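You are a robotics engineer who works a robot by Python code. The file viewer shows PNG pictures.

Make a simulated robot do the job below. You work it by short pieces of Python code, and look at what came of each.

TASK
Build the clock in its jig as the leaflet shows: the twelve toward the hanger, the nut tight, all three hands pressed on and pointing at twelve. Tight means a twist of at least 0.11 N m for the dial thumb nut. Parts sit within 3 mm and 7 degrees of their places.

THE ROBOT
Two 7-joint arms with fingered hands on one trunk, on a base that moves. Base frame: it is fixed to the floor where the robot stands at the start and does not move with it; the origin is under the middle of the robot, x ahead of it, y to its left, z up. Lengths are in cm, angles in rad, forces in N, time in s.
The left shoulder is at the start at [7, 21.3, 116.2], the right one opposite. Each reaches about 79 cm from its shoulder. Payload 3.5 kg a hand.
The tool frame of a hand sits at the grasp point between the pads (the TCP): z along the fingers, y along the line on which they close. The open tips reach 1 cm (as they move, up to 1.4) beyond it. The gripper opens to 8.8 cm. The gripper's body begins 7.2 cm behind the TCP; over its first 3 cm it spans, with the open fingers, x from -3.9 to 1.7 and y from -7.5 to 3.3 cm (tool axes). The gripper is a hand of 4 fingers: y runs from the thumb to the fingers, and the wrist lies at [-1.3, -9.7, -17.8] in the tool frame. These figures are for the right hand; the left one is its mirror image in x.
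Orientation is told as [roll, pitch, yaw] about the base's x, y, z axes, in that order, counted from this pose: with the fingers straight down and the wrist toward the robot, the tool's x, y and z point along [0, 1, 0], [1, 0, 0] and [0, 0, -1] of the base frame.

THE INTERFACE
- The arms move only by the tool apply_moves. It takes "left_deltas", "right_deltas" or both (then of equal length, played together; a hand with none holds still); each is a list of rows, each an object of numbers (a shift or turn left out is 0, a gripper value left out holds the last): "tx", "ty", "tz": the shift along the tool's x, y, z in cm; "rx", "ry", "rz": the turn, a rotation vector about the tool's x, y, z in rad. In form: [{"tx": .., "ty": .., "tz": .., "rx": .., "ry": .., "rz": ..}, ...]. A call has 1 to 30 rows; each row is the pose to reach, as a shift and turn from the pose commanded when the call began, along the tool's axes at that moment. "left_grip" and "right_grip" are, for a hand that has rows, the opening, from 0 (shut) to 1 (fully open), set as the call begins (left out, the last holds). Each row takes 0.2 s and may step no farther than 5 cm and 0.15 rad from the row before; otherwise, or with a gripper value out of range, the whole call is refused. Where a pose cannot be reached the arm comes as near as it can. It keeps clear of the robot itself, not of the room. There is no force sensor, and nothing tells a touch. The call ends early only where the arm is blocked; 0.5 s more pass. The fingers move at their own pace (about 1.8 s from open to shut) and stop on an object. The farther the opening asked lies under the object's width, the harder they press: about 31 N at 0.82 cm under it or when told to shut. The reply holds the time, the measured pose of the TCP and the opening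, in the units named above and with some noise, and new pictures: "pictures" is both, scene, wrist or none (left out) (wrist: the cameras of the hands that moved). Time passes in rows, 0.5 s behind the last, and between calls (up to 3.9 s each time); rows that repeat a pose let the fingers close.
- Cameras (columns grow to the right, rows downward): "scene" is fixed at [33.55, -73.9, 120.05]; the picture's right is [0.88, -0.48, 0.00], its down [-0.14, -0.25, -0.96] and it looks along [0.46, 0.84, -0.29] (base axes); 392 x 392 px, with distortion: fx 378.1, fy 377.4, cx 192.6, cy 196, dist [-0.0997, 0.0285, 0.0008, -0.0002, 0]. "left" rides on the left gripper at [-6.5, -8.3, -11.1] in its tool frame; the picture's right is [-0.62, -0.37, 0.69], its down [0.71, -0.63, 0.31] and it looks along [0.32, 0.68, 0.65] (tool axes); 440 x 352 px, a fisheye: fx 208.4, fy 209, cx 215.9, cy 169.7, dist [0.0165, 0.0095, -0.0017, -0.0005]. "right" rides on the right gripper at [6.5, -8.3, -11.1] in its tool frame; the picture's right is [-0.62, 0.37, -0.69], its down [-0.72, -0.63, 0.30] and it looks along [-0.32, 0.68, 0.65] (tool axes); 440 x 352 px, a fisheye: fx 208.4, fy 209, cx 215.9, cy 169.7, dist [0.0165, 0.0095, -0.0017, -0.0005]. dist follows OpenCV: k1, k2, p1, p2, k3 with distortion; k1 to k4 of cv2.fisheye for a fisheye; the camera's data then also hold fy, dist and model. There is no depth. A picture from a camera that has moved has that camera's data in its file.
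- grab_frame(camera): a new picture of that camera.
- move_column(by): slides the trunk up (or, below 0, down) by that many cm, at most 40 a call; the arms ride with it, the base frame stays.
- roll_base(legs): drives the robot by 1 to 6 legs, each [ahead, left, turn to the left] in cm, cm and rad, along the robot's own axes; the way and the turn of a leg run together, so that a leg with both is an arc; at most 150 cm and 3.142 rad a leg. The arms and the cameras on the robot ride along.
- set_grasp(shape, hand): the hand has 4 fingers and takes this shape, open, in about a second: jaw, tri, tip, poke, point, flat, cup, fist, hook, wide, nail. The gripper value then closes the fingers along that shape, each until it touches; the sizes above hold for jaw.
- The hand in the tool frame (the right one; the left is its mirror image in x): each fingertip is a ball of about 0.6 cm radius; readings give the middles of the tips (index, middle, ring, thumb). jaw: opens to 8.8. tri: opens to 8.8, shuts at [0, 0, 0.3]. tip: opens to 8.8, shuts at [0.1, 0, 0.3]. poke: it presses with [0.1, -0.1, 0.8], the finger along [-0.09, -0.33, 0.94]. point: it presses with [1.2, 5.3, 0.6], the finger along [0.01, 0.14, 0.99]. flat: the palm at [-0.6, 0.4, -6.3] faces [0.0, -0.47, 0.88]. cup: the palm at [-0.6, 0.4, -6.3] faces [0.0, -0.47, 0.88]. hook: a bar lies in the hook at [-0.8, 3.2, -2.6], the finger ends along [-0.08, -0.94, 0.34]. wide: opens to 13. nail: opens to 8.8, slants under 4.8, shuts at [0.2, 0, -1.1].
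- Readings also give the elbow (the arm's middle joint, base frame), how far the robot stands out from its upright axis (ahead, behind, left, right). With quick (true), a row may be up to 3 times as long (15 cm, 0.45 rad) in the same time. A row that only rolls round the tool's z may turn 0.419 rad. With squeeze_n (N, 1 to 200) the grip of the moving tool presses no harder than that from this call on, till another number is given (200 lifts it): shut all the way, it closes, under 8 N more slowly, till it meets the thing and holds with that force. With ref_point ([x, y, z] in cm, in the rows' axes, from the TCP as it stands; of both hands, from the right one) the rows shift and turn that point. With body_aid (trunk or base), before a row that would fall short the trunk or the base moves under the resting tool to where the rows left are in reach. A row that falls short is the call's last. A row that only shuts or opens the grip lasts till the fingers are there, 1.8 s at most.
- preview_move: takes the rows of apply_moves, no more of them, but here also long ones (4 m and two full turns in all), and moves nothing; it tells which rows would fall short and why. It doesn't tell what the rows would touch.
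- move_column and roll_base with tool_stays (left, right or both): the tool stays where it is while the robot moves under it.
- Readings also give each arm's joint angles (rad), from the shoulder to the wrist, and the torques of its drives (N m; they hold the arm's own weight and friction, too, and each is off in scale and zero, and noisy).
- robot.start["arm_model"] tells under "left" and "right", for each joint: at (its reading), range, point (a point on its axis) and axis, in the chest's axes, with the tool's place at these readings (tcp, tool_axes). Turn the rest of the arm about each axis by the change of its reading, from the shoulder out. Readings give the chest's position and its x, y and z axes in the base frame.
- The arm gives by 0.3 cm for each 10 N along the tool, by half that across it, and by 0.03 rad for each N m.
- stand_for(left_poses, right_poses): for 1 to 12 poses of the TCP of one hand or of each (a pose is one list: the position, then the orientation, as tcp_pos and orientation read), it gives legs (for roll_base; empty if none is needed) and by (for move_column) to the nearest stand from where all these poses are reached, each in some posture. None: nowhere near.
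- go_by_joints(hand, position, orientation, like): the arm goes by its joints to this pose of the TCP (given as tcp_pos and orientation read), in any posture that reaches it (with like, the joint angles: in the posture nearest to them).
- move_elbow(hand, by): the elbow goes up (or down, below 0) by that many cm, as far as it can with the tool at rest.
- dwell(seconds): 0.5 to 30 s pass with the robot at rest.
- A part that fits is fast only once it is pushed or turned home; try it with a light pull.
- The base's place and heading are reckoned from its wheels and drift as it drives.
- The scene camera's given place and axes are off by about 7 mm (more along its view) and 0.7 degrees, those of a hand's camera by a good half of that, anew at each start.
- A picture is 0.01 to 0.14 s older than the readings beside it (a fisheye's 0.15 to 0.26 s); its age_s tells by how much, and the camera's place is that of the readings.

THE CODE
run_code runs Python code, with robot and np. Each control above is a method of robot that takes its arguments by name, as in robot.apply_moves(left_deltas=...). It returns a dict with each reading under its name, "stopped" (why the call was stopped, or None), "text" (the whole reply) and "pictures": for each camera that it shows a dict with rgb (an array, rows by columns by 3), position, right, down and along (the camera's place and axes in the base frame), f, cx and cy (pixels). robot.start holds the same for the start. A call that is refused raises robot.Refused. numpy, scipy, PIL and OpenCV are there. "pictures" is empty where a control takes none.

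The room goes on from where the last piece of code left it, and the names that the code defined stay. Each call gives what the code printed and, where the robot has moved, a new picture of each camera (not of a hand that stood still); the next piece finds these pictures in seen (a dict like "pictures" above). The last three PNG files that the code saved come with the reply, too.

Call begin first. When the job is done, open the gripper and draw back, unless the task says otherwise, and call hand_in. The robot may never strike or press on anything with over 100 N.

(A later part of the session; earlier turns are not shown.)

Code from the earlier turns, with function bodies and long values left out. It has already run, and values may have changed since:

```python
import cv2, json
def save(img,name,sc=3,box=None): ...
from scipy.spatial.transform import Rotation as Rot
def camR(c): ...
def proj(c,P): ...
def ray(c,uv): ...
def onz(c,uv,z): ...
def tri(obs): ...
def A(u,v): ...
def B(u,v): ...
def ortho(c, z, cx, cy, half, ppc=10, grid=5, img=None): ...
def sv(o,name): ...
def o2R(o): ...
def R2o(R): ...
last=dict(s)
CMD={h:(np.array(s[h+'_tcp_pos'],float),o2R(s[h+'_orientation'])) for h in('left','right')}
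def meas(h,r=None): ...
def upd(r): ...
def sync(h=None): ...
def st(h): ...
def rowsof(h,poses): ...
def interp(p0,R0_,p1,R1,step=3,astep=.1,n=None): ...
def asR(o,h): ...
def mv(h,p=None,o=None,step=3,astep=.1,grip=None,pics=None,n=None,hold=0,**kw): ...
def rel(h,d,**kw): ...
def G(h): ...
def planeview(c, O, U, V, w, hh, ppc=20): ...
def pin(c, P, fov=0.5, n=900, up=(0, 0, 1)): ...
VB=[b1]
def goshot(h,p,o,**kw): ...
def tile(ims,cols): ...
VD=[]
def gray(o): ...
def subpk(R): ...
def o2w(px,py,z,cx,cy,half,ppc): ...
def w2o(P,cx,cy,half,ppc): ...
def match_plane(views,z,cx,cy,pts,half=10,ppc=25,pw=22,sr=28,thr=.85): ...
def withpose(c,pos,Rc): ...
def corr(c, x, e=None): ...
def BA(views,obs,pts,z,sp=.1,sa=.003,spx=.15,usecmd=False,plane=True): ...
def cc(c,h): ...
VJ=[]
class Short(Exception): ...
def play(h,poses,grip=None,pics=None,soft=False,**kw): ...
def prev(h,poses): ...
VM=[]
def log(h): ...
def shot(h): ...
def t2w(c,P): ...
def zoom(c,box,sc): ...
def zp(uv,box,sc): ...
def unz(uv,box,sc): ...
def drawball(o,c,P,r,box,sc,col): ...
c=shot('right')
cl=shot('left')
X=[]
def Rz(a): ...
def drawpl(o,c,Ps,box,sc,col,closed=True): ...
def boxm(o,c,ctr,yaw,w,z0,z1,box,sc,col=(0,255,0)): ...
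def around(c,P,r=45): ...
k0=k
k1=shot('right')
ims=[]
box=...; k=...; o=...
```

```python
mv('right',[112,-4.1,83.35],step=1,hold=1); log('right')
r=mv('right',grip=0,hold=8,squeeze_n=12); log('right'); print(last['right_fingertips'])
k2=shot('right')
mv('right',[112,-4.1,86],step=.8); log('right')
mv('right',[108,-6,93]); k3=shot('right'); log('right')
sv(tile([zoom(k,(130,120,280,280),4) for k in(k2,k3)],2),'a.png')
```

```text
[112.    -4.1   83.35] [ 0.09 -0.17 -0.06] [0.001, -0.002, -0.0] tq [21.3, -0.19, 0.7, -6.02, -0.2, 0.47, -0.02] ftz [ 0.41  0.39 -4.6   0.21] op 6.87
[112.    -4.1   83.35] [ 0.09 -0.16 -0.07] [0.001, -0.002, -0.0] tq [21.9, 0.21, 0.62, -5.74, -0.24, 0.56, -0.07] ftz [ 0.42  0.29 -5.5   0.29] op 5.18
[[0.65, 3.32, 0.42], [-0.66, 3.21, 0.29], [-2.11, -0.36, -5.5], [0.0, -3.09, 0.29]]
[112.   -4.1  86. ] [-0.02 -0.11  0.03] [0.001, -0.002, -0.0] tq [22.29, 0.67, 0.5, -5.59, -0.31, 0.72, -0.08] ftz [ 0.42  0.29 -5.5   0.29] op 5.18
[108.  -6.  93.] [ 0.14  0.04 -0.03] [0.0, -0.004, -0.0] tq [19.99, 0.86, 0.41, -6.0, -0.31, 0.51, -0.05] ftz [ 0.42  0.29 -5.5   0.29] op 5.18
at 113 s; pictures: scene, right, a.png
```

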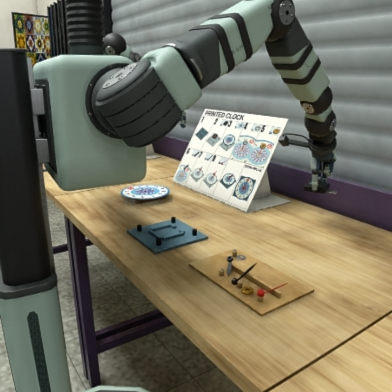

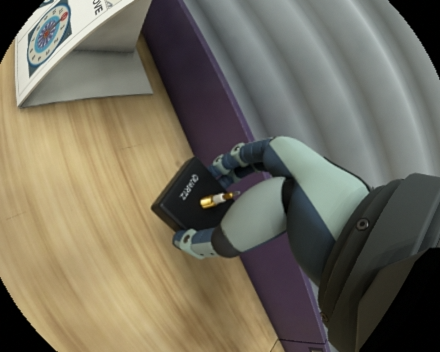

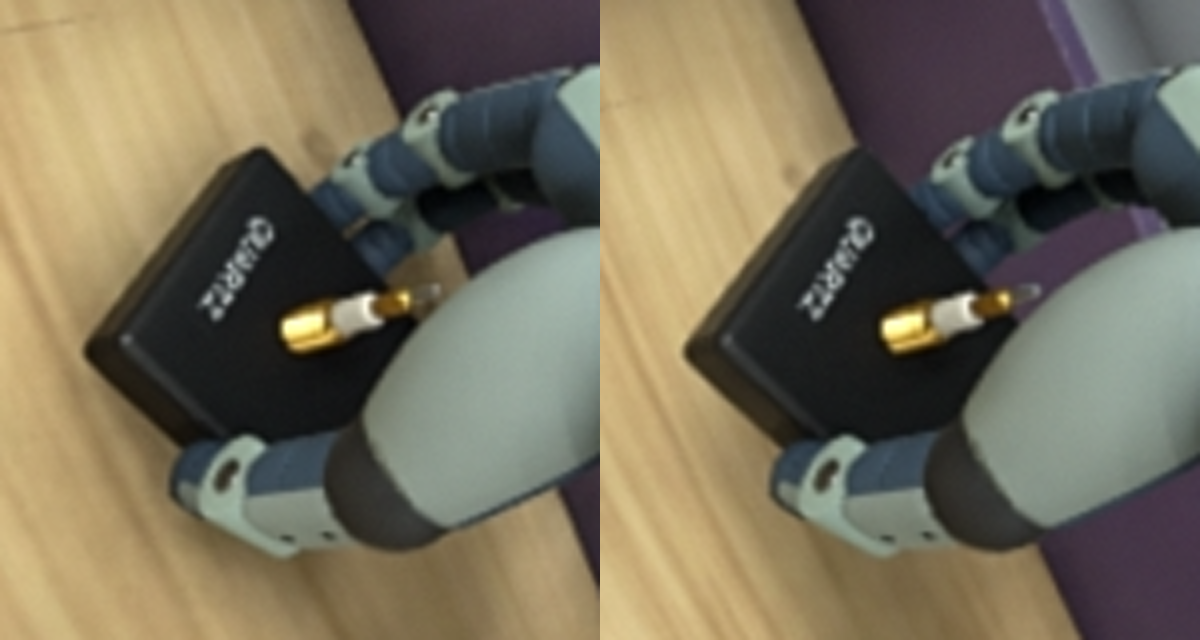

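```python
r=upd(robot.roll_base(legs=[[-23,0,0]])); sync(); print(r['robot x, y, heading'],r['chest position']); st('right'); st('left')
mv('right',[78,0,94],[0,0,1.0]); mv('right',[72,6,93],[0,0,1.66],hold=1); st('right'); print(last['right_joint angles'])
kj0=shot('right')
mv('right',[69.6,5.7,88],hold=1); kj1=shot('right')
sv(tile([ortho(cc(k,'right'),82.5,69,5,9,34,2) for k in (kj0,kj1)],2),'a.png')
```

```text
[23.44, -0.47, 0.017] [23.37, -0.14, 116.2]
right t 115.5 pos [84.72, -6.15, 93.05] ori [-0.003, -0.001, 0.545] open 5.18 | cmd [84.72 -6.15 93.05] [-0.003, -0.001, 0.545]
left t 115.5 pos [58.23, 30.91, 105.95] ori [-0.002, -0.002, -0.26] open 8.76 | cmd [ 58.23  30.91 105.95] [-0.002, -0.002, -0.26]
right t 118.7 pos [72.23, 6.08, 93.16] ori [0.0, 0.002, 1.657] open 4.96 | cmd [72.  6. 93.] [0.0, 0.0, 1.66]
[2.168, -0.211, 0.168, 1.44, -0.689, -0.454, -0.977]
at 120 s; pictures: scene, right, left, a.png
```

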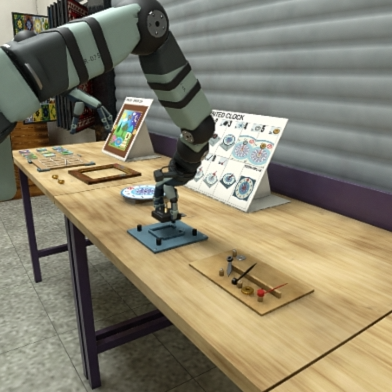

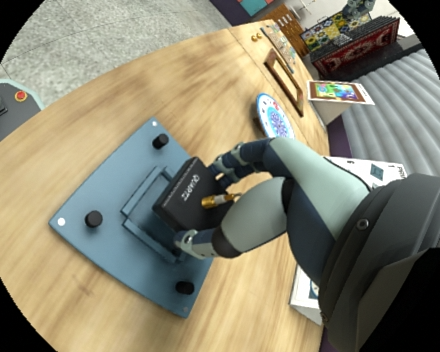

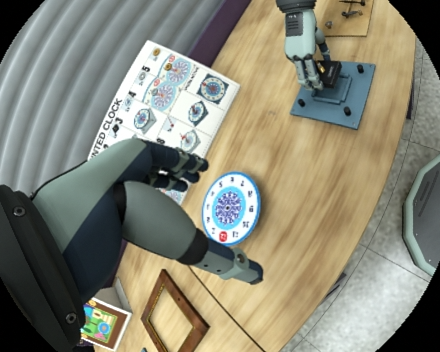

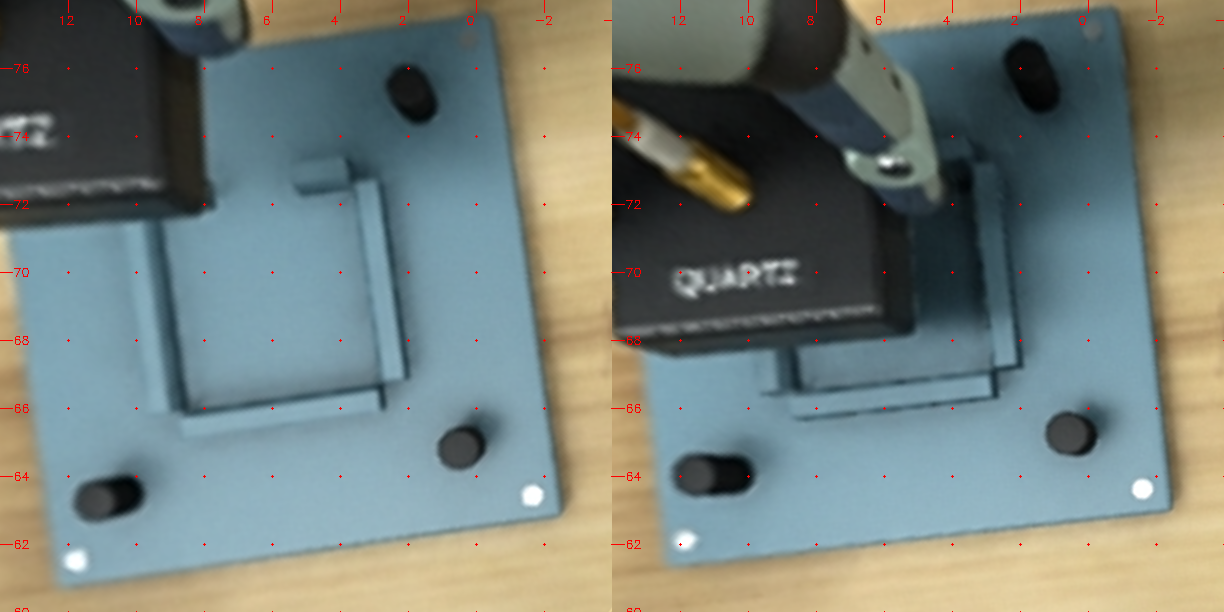

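```python
print(prev('left',[([68,20,92],[0,0,0.2])]))
mv('left',[68,22,98],[0,0,0.2]); mv('left',[69,19,90],[0,-.2,0.2],hold=1)
mv('right',[69.6,5.9,85.6],[0,0,1.68],step=1,hold=1)
kr=shot('right'); kl=shot('left')
def jigm(o,c,J,box,sc,col=(255,0,0)):
    x,y,z,yaw=J; T=lambda P:np.array(P,float)@Rz(yaw).T+[x,y,z]
    for a in range(4):
        Q=lambda P:T(np.array(P,float)@Rz(a*np.pi/2).T)
        for zz in (0,.6): drawpl(o,c,Q([[2.9,-2.9,zz],[2.9,2.9,zz]]),box,sc,col,False)
        drawpl(o,c,Q([[3.4,-2.9,.6],[3.4,2.9,.6]]),box,sc,col,False)
        t=np.linspace(0,2*np.pi,12)
        drawpl(o,c,Q(np.c_[6.7+.3*np.cos(t),6.7+.3*np.sin(t),0*t]),box,sc,col)
        drawpl(o,c,Q(np.c_[4.95+.55*np.cos(t),4.95+.55*np.sin(t),0*t+1.55]),box,sc,col)
J=[69.6,5.95,82.45,np.radians(6.5)]
ims=[]
for k in (kr,kl):
    k=cc(k,k['h']); box=around(k,[69.5,5.9,83],100); o=zoom(k,box,5); jigm(o,k,J,box,5); ims.append(o)
sv(ims[0],'a.png'); sv(ims[1],'b.png')
```

```text
every row is in reach
at 124 s; pictures: scene, right, left, a.png, b.png
```

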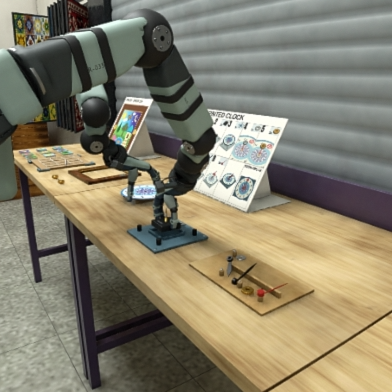

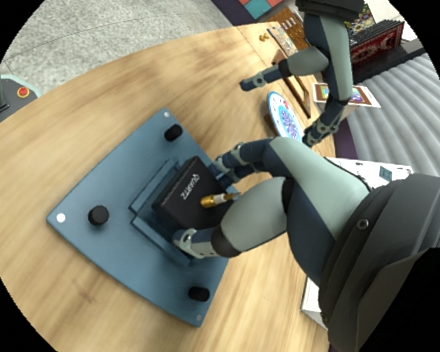

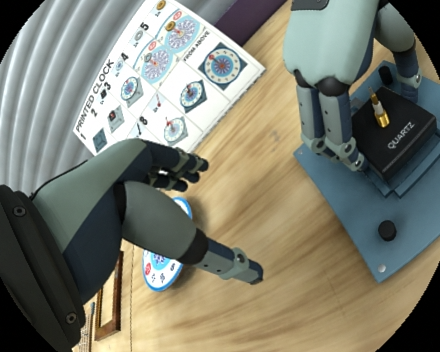

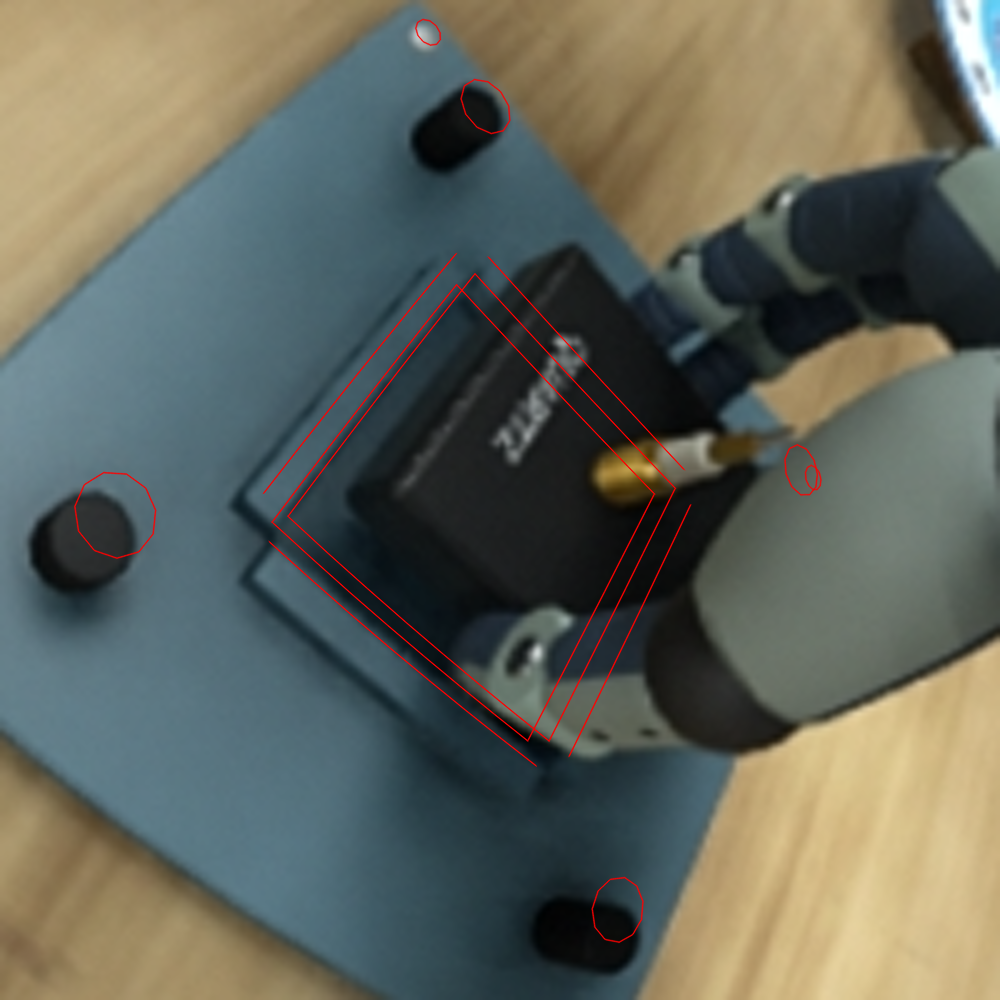

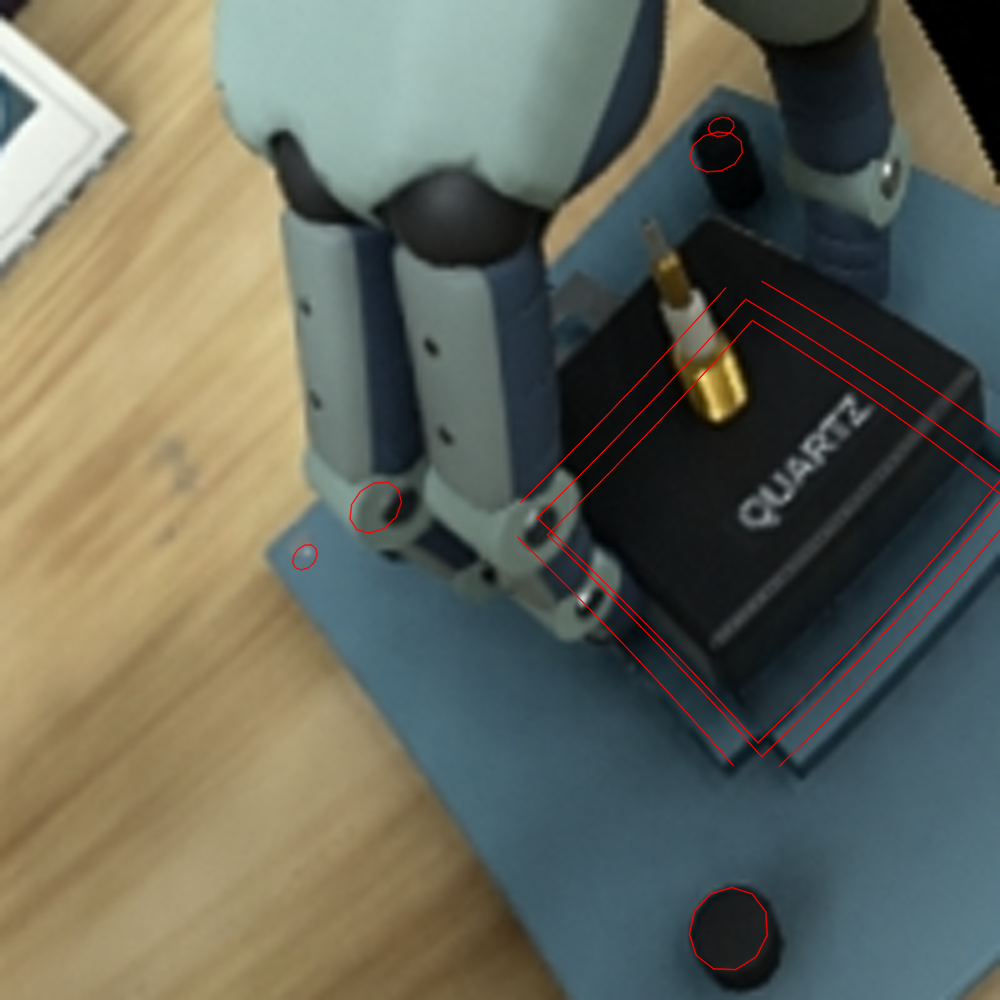

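```python
mv('right',[69.6,5.7,84.9],[0,0,1.68],step=1,hold=1); log('right')
mv('left',[69,16,90],[0,-.2,0.0],hold=1)
kr=shot('right'); kl=shot('left')
def gam(o,g=.6): return (255*(o/255.)**g).astype(np.uint8)
sv(gam(tile([ortho(cc(k,k['h']),83.2,69.5,5.8,5,62,1) for k in (kr,kl)],2)),'a.png')
sv(gam(tile([ortho(cc(k,k['h']),84.95,69.5,5.8,5,62,1) for k in (kr,kl)],2)),'b.png')
```

```text
[69.6  5.7 84.9] [ 0.17 -0.01 -0.09] [0.002, 0.001, -0.004] tq [18.69, 0.74, 1.04, -4.36, -0.63, 0.14, -0.03] ftz [ 0.29  0.46 -5.5   0.27] op 5.04
at 125 s; pictures: scene, right, left, a.png, b.png
```

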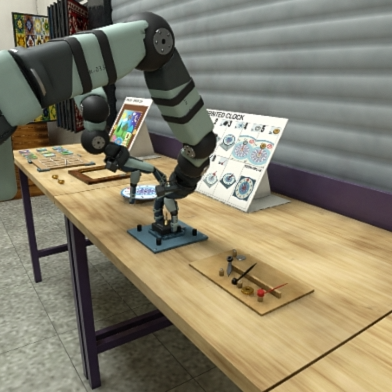

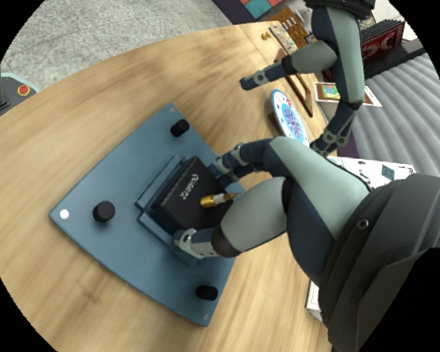

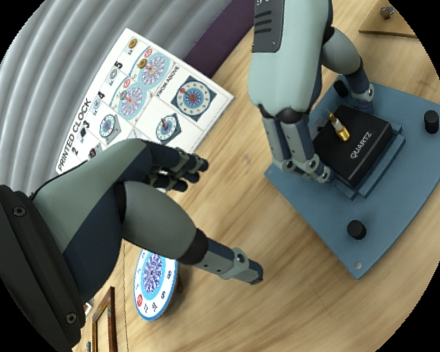

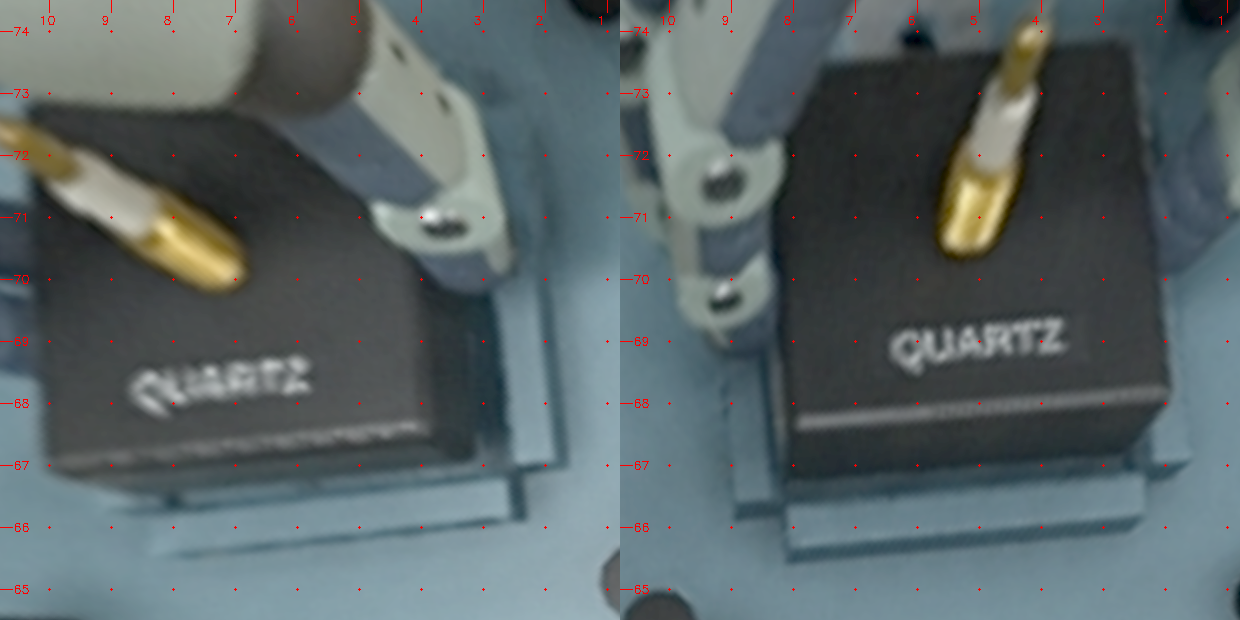

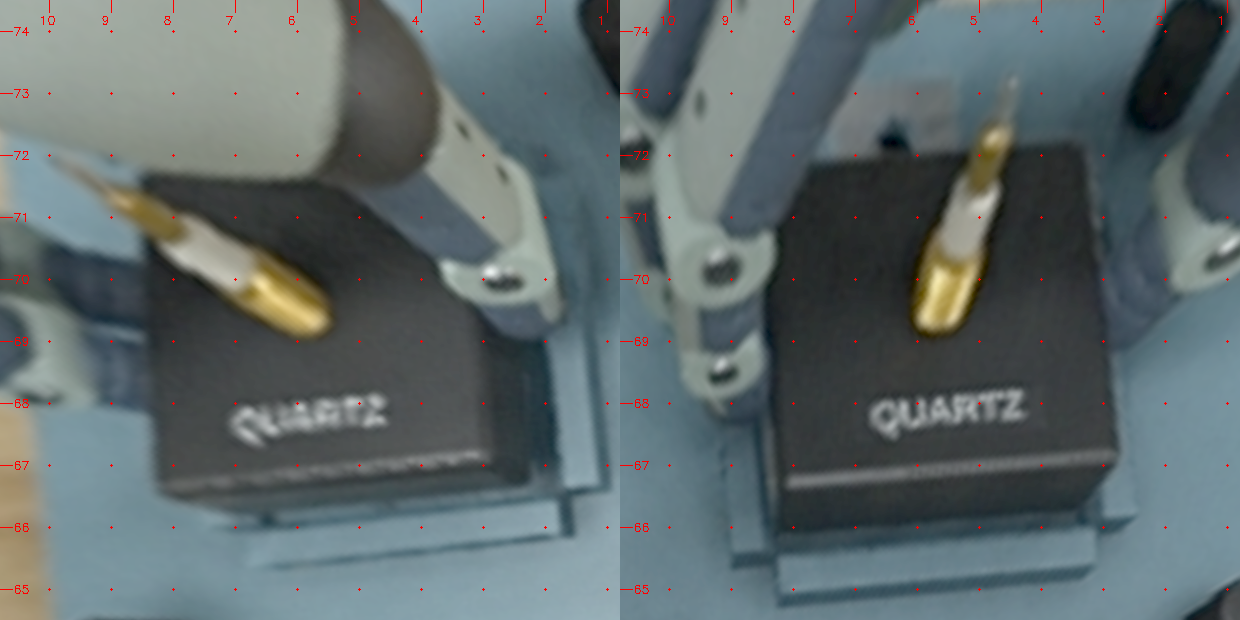

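```python
mv('right',[69.62,5.5,84.9],hold=1)
def descend(h,z1,dz=.1,thr=1.5,verbose=True):
    t0=np.mean([last[h+'_joint torques'][0]]); p=CMD[h][0].copy()
    for z in np.arange(p[2]-dz,z1-1e-6,-dz):
        mv(h,[p[0],p[1],z]); 
        if verbose: log(h)
        if t0-last[h+'_joint torques'][0]>thr: print('contact at',round(z,2)); return True
        t0=max(t0,last[h+'_joint torques'][0])*.3+.7*t0
    return False
descend('right',83.6,.15,1.8)
kr=shot('right'); kl=shot('left')
sv(gam(tile([ortho(cc(k,k['h']),83.1,69.5,5.8,5,62,1) for k in (kr,kl)],2)),'a.png')
```

```text
[69.62  5.5  84.75] [ 0.17 -0.07 -0.09] [0.002, 0.001, -0.004] tq [18.96, 0.96, 0.66, -4.08, -0.49, 0.3, -0.07] ftz [ 0.29  0.46 -5.5   0.27] op 5.04
[69.62  5.5  84.6 ] [ 0.08  0.08 -0.09] [0.002, 0.001, -0.004] tq [18.74, 0.89, 0.62, -3.86, -0.48, 0.22, -0.07] ftz [ 0.29  0.46 -5.5   0.27] op 5.04
[69.62  5.5  84.45] [0.09 0.1  0.03] [0.004, 0.0, 0.0] tq [17.28, 1.44, 0.36, -4.0, -0.27, 0.19, -0.09] ftz [ 0.29  0.46 -5.5   0.29] op 5.04
contact at 84.45
at 127 s; pictures: scene, right, a.png
```

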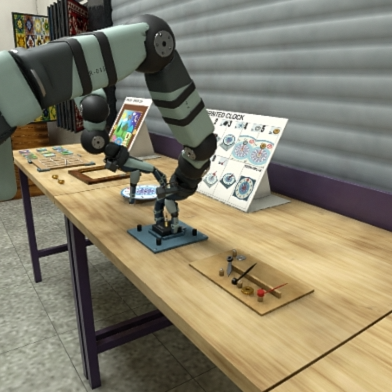

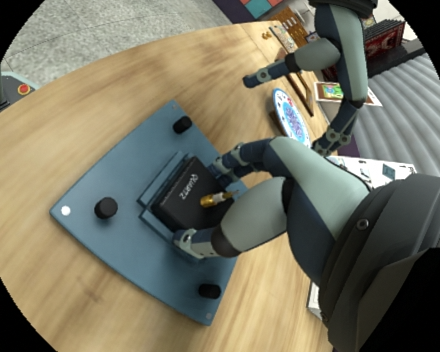

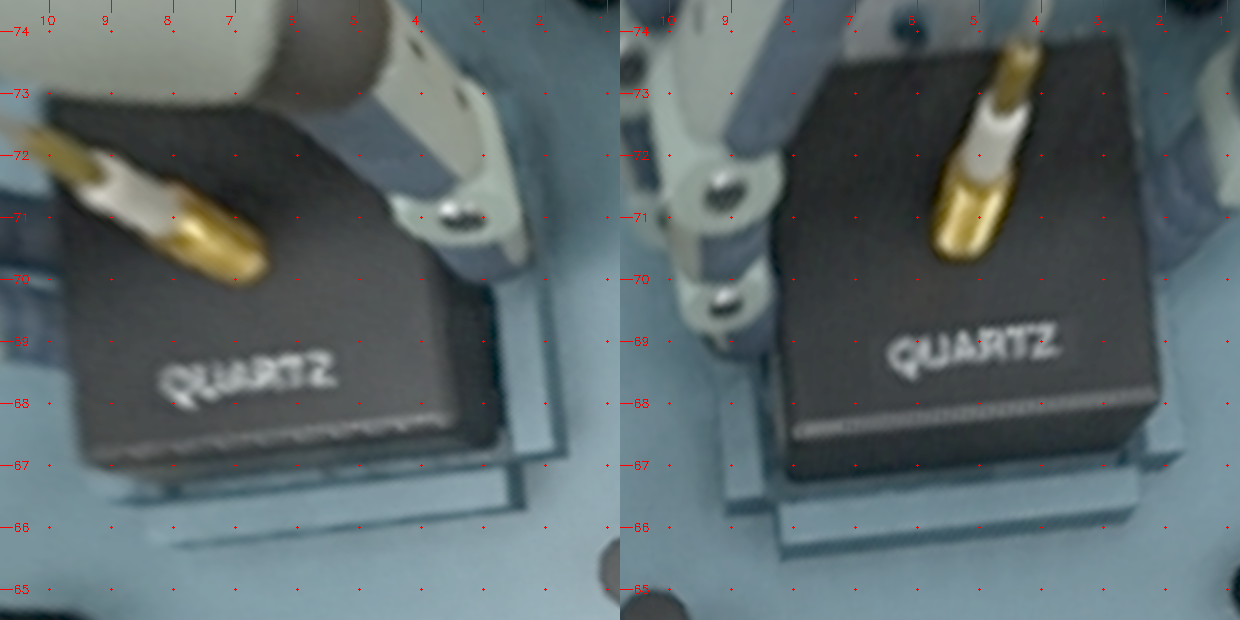

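```python
mv('right',[69.62,5.5,84.8]); mv('right',[69.42,5.5,84.8],hold=1); log('right')
descend('right',83.6,.15,1.5)
kr=shot('right'); kl=shot('left')
sv(gam(tile([ortho(cc(k,k['h']),83.1,69.5,5.8,5,62,1) for k in (kr,kl)],2)),'a.png')
```

```text
[69.42  5.5  84.8 ] [ 0.18  0.19 -0.06] [-0.0, 0.002, -0.001] tq [18.84, 1.13, 0.91, -4.34, -0.66, 0.17, -0.04] ftz [ 0.29  0.46 -5.5   0.2 ] op 4.95
[69.42  5.5  84.65] [0.19 0.13 0.02] [0.002, 0.002, -0.001] tq [18.64, 1.59, 0.85, -4.32, -0.65, 0.14, -0.07] ftz [ 0.29  0.46 -5.5   0.2 ] op 4.95
[69.42  5.5  84.5 ] [0.1  0.15 0.03] [0.002, 0.001, -0.001] tq [17.43, 1.29, 0.6, -3.39, -0.51, 0.02, -0.07] ftz [ 0.29  0.46 -5.5   0.22] op 4.94
[69.42  5.5  84.35] [0.1  0.18 0.15] [0.006, 0.001, -0.003] tq [15.48, 0.77, 0.42, -2.98, -0.23, 0.02, -0.08] ftz [ 0.29  0.46 -5.5   0.22] op 4.92
contact at 84.35
at 130 s; pictures: scene, a.png
```

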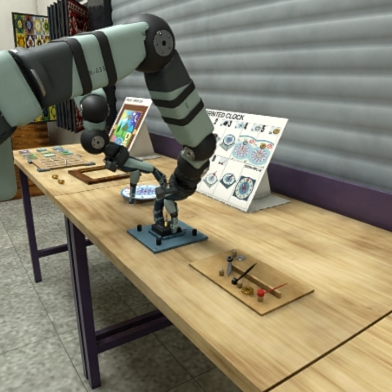

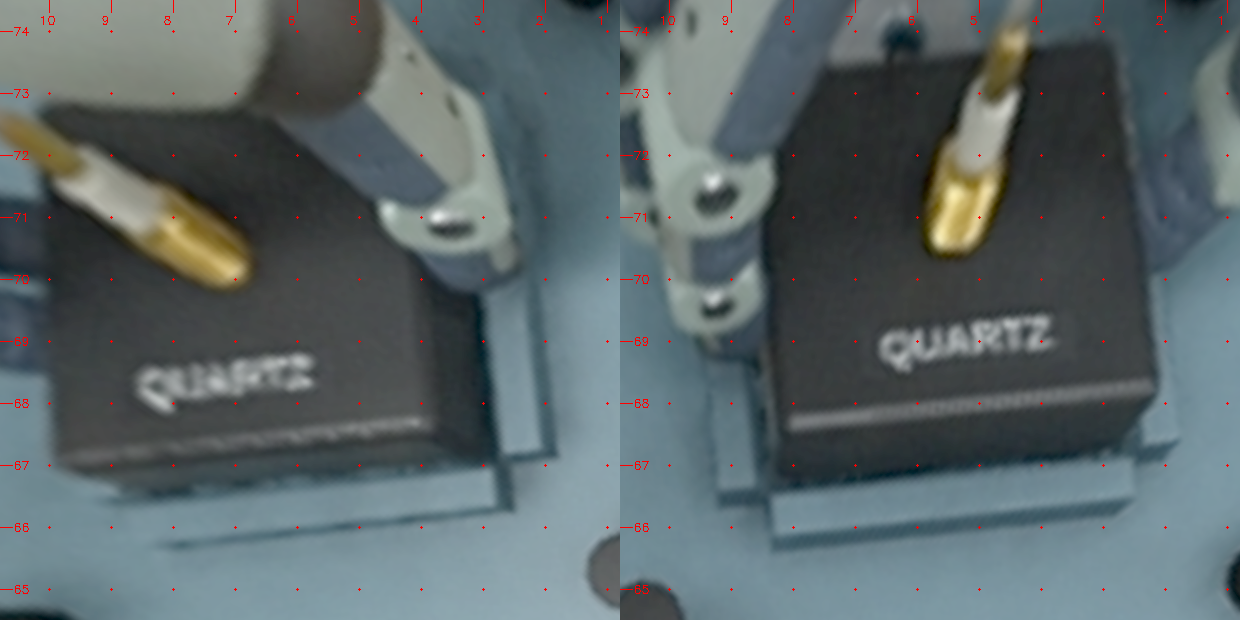

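```python
mv('right',[69.42,5.5,84.55],hold=1)
kr=shot('right'); kl=shot('left')
sv(gam(zoom(kr,(40,90,250,330),5)),'a.png'); sv(gam(zoom(kl,(250,60,440,290),5)),'b.png')
```

```text
at 131 s; pictures: scene, a.png, b.png
```

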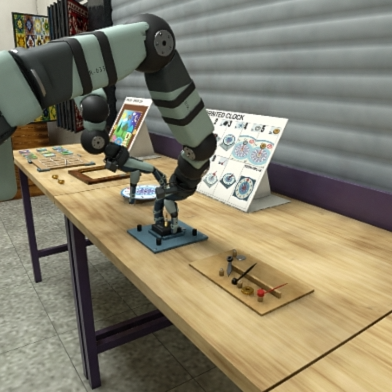

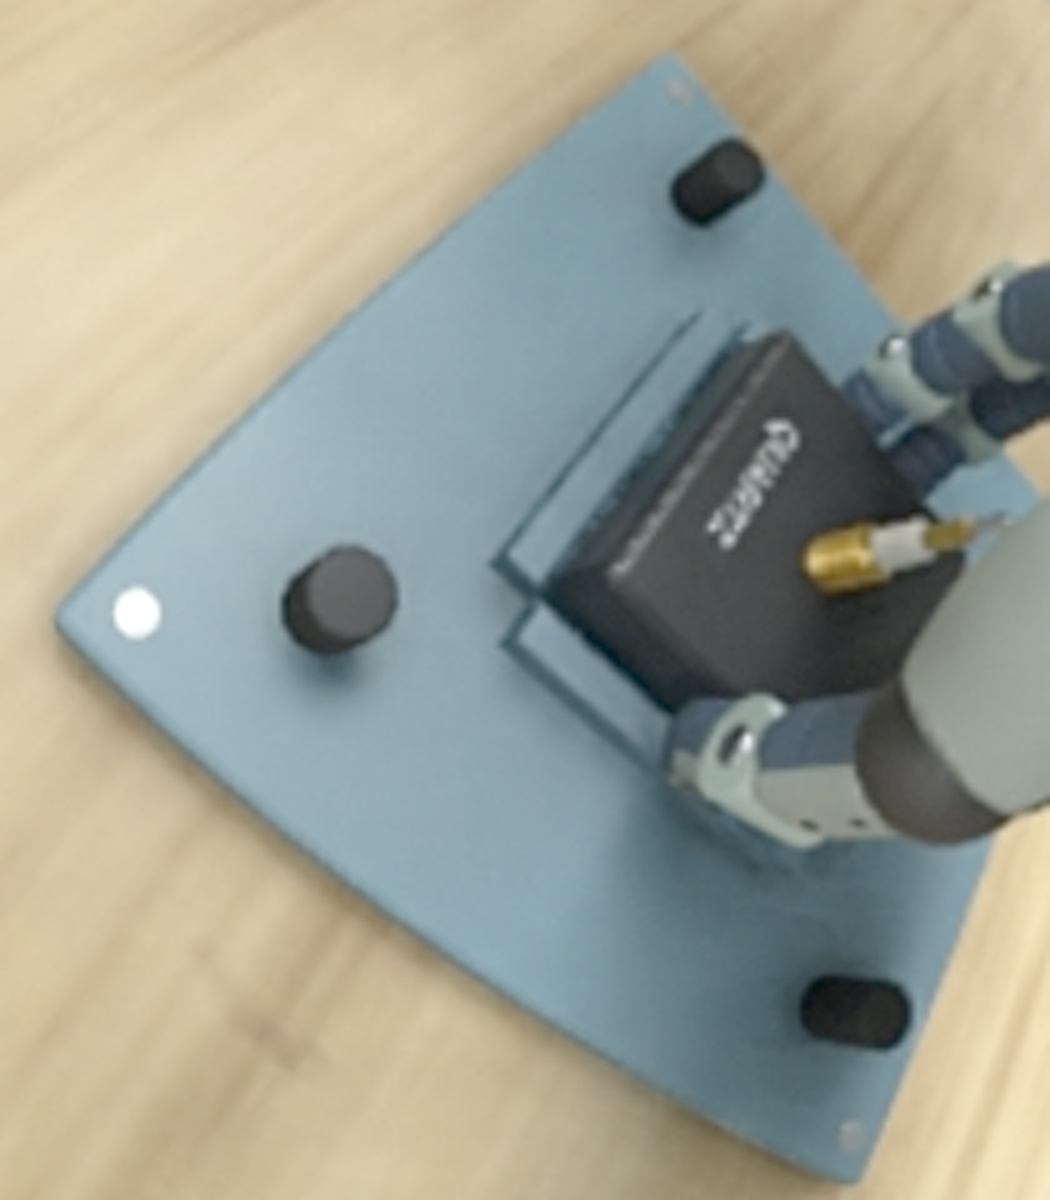

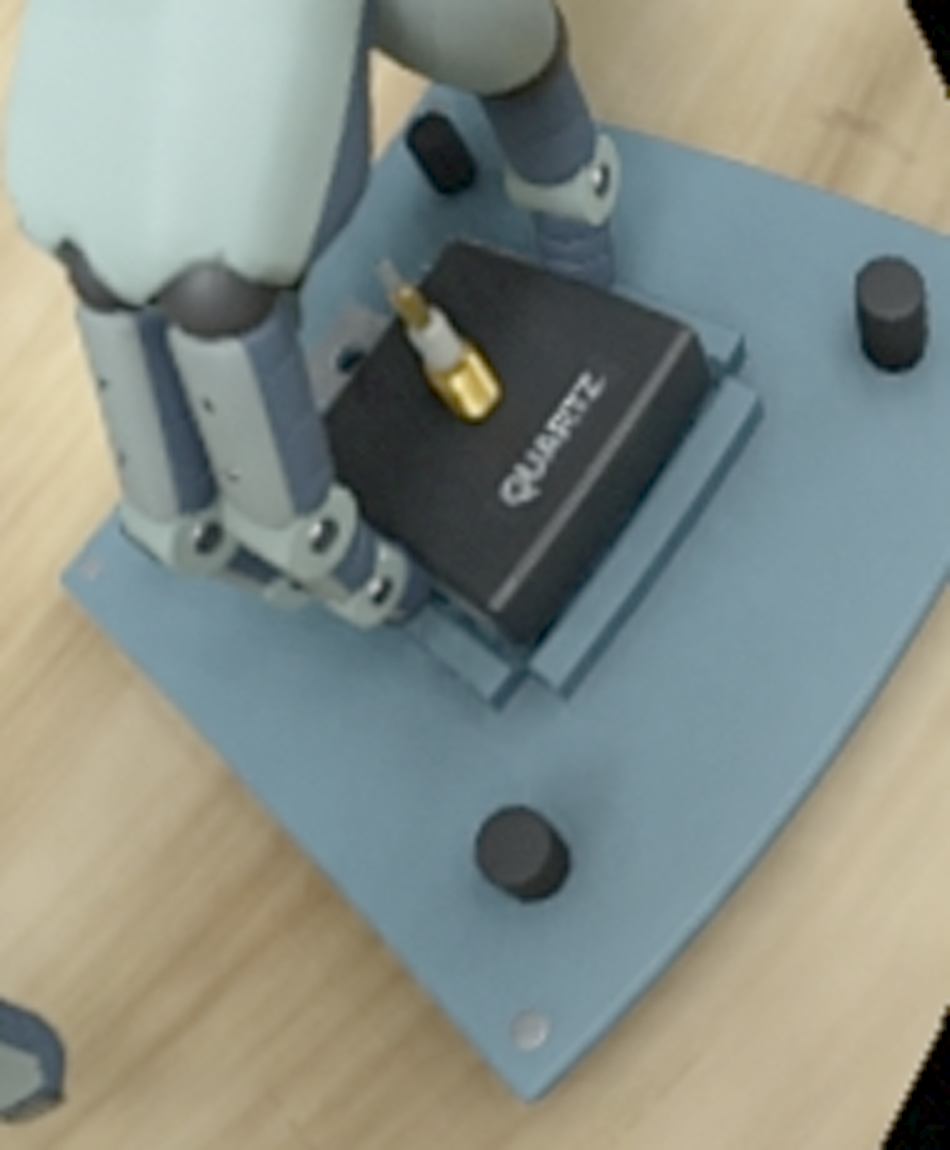

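```python
br=(40,90,250,330); bl=(250,60,440,290); KR=cc(kr,'right'); KL=cc(kl,'left')
for n,a,b in [('screwNL',(678,93),(529,1029)),('postNL',(735,171),(516,845)),('postNR',(350,594),(888,287)),('postFR',(885,1015),(427,133)),('wallN right outer top',(508,553),(757,393)),('wallR near outer top',(517,633),(742,333)),('wallN inner',(541,590),(725,375)),('mov top NR',(622,570),(690,336)),('mov top NL',(783,335),(495,608)),('mov bot NR',(552,583),(708,378)),('pin top',(1007,519),(384,262)),('Q',(783,432),(517,492)),('Z',(722,535),(592,385))]:
    print(n,*tri([(KR,unz(a,br,5)),(KL,unz(b,bl,5))]))
```

```text
screwNL [62.26 11.91 82.59] [0.5, 0.6]
postNL [64.16 10.34 83.97] [0.5, 0.6]
postNR [65.23  0.33 84.17] [1.0, 0.7]
postFR [75.27  1.47 84.11] [0.6, 0.4]
wallN right outer top [66.36  2.69 83.37] [0.9, 0.7]
wallR near outer top [67.18  1.97 83.46] [0.9, 0.7]
wallN inner [67.04  2.72 83.34] [0.7, 0.5]
mov top NR [67.27  3.08 84.73] [0.2, 0.2]
mov top NL [66.77  8.25 84.6 ] [1.0, 1.1]
mov bot NR [67.14  2.93 83.39] [1.8, 1.5]
pin top [69.78  5.87 88.17] [0.9, 0.8]
Q [67.74  6.75 84.83] [0.7, 0.7]
Z [68.02  4.66 84.79] [0.3, 0.2]
at 131 s; pictures: none, as the robot has not moved
```

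```python
mv('right',[69.48,5.5,84.52],hold=1)
mv('right',grip=0.72,hold=4); log('right')
mv('right',[69.5,5.5,90],step=1.5)
mv('right',[72,4,92],hold=1)
kr=shot('right'); kl=shot('left')
sv(gam(tile([ortho(cc(k,k['h']),84.1,69.5,5.8,8,38,1) for k in (kr,kl)],2)),'a.png')
```

```text
[69.48  5.5  84.52] [0.13 0.01 0.02] [0.002, 0.001, -0.003] tq [18.83, 1.09, 0.93, -3.84, -0.61, 0.2, -0.07] ftz [ 0.32  0.36 -4.68  0.13] op 6.28
at 136 s; pictures: scene, right, a.png
```

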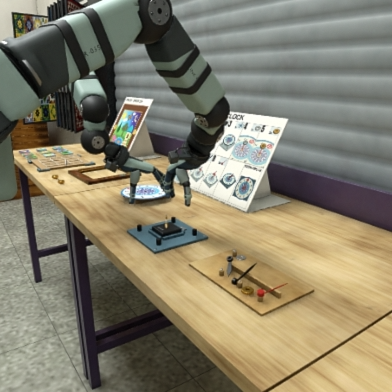

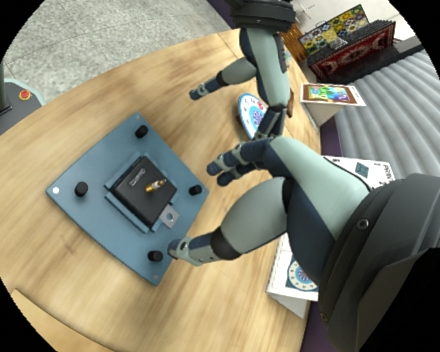

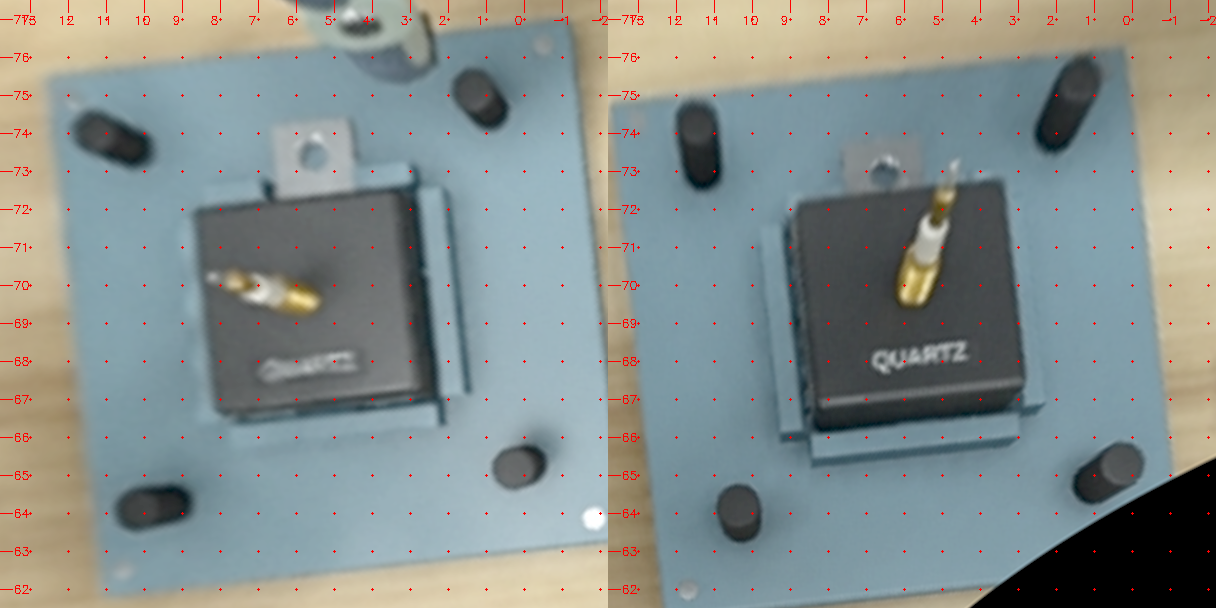

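```python
mv('left',[70,24,92],[0,-.2,0.0])
mv('right',[76,-4,92],[0,0,1.2])
k1=goshot('right',[76,-2,89],[0.0,-.1,0.3]); k1['h']='right'
mv('right',[72,-12,94],[0,0,0.6])
k2=goshot('left',[74,16,88],[-.3,-.3,0.3]); k2['h']='left'
sv(gam(tile([pin(cc(k,k['h']),[69.7,5.8,84],.75,620) for k in (k1,k2)],2)),'a.png')
sv(gam(pin(cc(k2,'left'),[76.5,37.5,83],.6,700)),'b.png')
```

```text
at 144 s; pictures: scene, right, left, a.png, b.png
```

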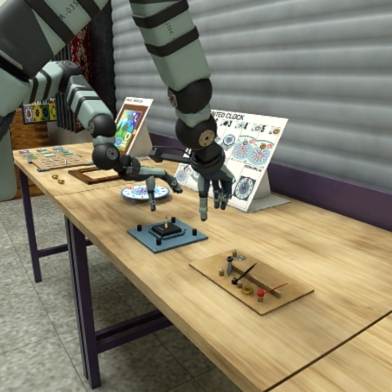

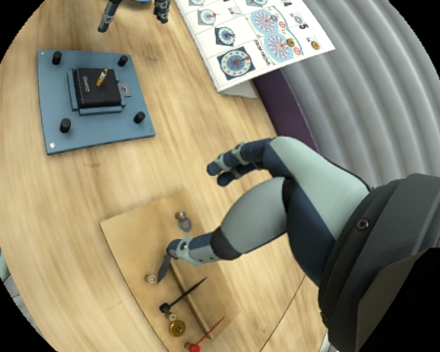

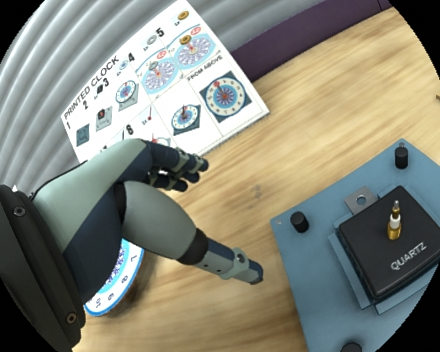

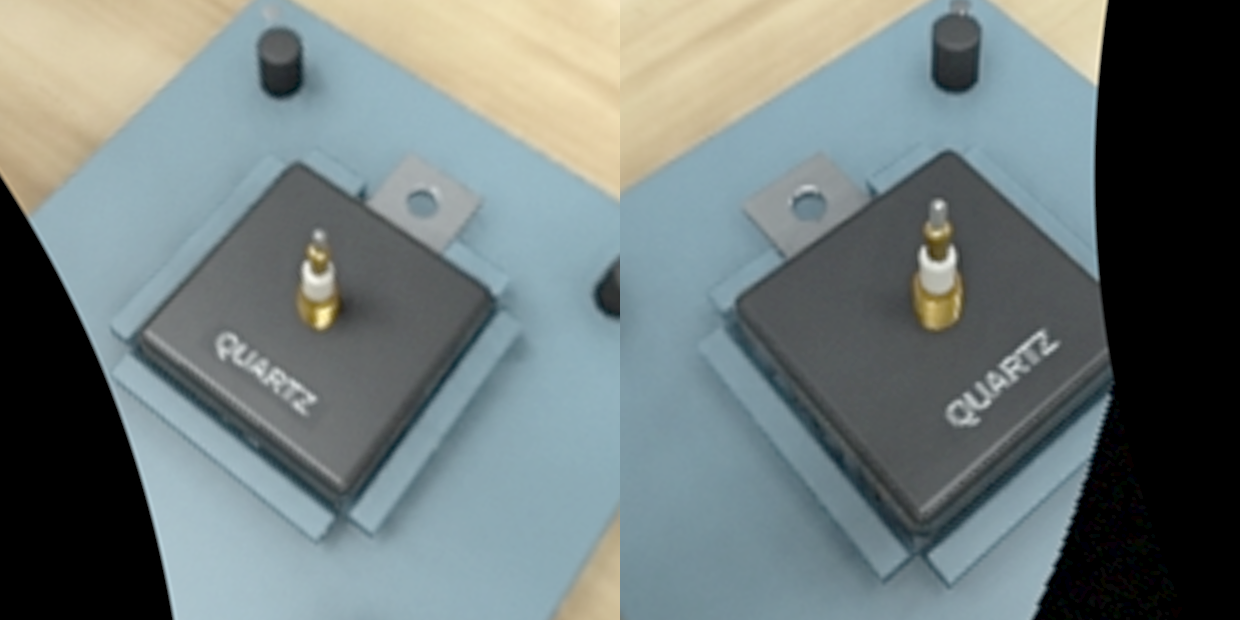

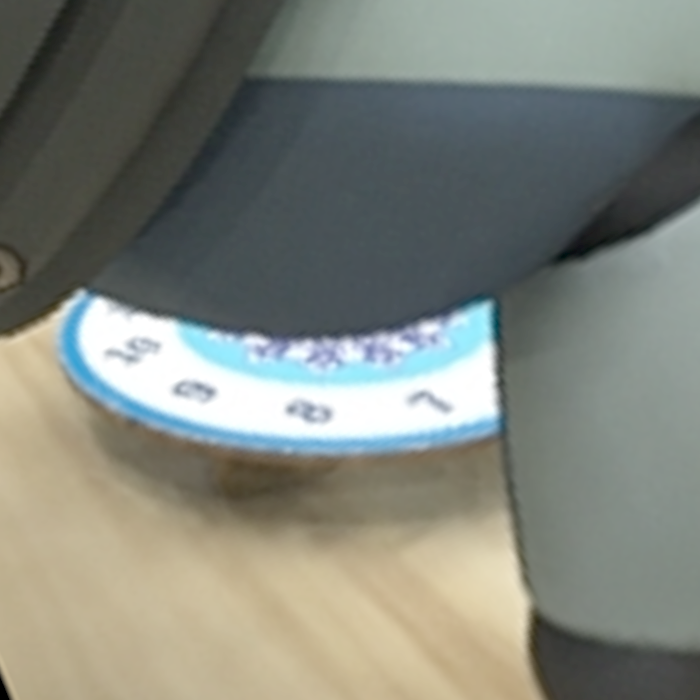

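```python
def pin2uv(c,P,fov,n,px,up=(0,0,1)):
    a=np.array(P,float)-c['position']; a/=np.linalg.norm(a); rt=np.cross(a,up); rt/=np.linalg.norm(rt); dn=np.cross(a,rt)
    i=((np.array(px,float)+.5)/n-.5)*2*np.tan(fov/2); return proj(c,c['position']+10*(a+i[0]*rt+i[1]*dn))
K1=cc(k1,'right');K2=cc(k2,'left')
for n,a,b in [('FL top',(298,164),(740,301)),('FR top',(492,298),(949,152)),('NL top',(144,336),(921,512)),('pin',(320,234),(938,206)),('hanger hole',(422,203),(807,204)),('hanger FL',(416,153),(742,210)),('hanger FR',(482,202),(820,153)),('wallL near out',(110,327),(884,579)),('wallN left out',(113,368),(949,583))]:
    print(n,*tri([(K1,pin2uv(K1,[69.7,5.8,84],.75,620,a)),(K2,pin2uv(K2,[69.7,5.8,84],.75,620,(b[0]-620,b[1])))]))
mv('left',[70,22,96],[0,0,0])
k3=goshot('left',[64,44,92],[0,-.7,0.2]); k4=goshot('left',[70,54,91],[0,-.6,-.5])
sv(gam(tile([pin(cc(k,'left'),[76.5,37.5,83],.75,620) for k in (k3,k4) if k],2)),'a.png')
```

```text
FL top [72.16  8.63 83.7 ] [1.2, 1.4]
FR top [72.81  3.18 83.54] [0.6, 0.7]
NL top [66.8   8.03 83.69] [0.6, 0.8]
pin [69.77  5.68 87.41] [1.6, 1.9]
hanger hole [74.04  6.15 82.57] [0.7, 0.7]
hanger FL [75.22  7.35 82.04] [1.7, 1.9]
hanger FR [75.2   5.13 82.4 ] [0.6, 0.7]
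wallL near out [66.44  9.12 82.78] [1.4, 1.7]
wallN left out [65.77  8.24 82.97] [2.1, 2.6]
at 152 s; pictures: scene, left, a.png
```

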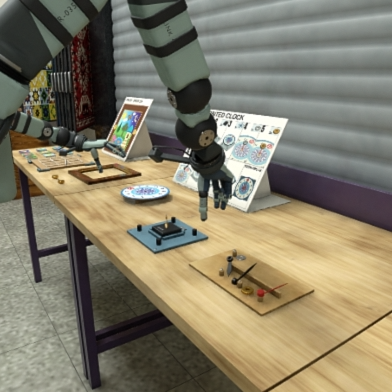

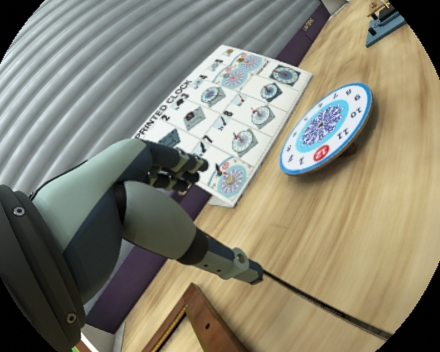

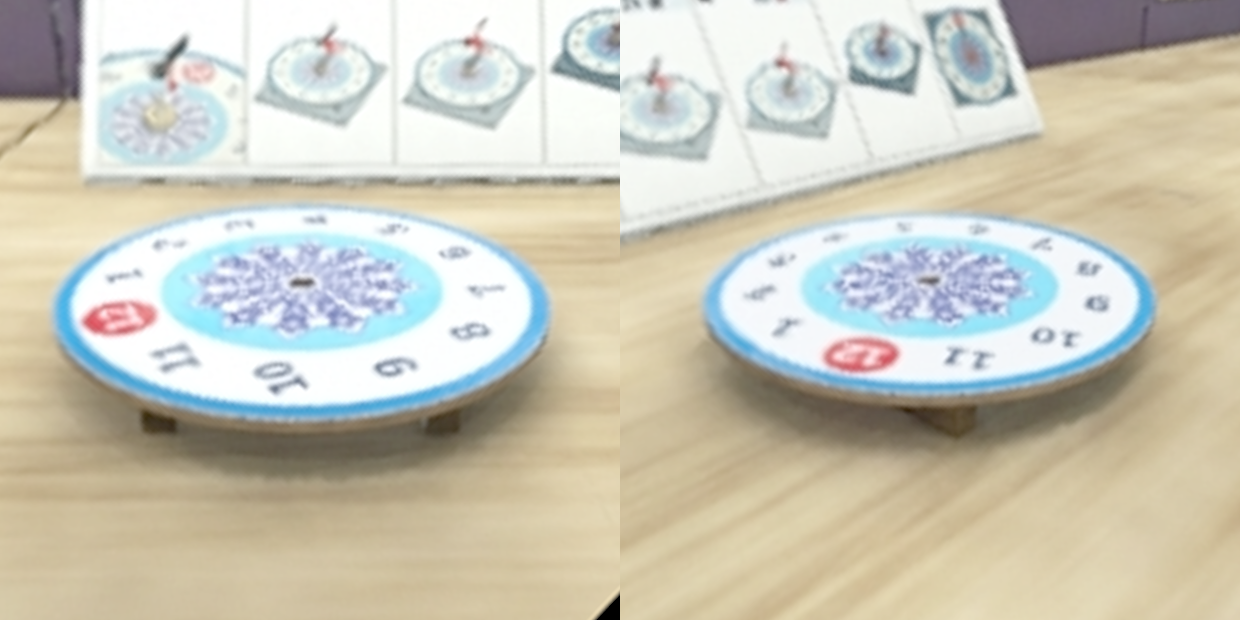

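```python
mv('left',[68,48,100],[0,0,0])
for h in('left','right'):
    upd(robot.set_grasp(shape='tip',hand=h)); mv(h,grip=0.6,hold=4); print(h,last[h+'_fingertips'],last[h+'_opening'])
lam=np.radians(40); yw=np.radians(5)
for dy in (0,):
    Lp=[];Rp=[]
    for cx,cy in((76.5,37.5),(69.7,5.7)):
        for z in(83.5,91):
            Rp.append([cx,cy-7.5,z,lam,0,yw]); Lp.append([cx,cy+7.5,z,-lam,0,yw])
    print(robot.stand_for(left_poses=Lp,right_poses=Rp)['text'])
print(o2R([lam,0,yw]))
```

```text
left [[-0.02, 3.22, 0.3], [0.74, -0.26, -3.92], [2.09, -0.63, -4.6], [-0.01, -3.26, 0.31]] 5.48
right [[0.02, 3.22, 0.26], [-0.86, -0.28, -3.95], [-2.16, -0.62, -4.61], [0.05, -3.25, 0.32]] 5.49
legs: [[7.5, 7.5, 0.0]]
by: 0.0
[[-0.07  1.   -0.06]
 [ 0.76  0.09  0.64]
 [ 0.64 -0.   -0.77]]
at 162 s; pictures: scene, right, left
```

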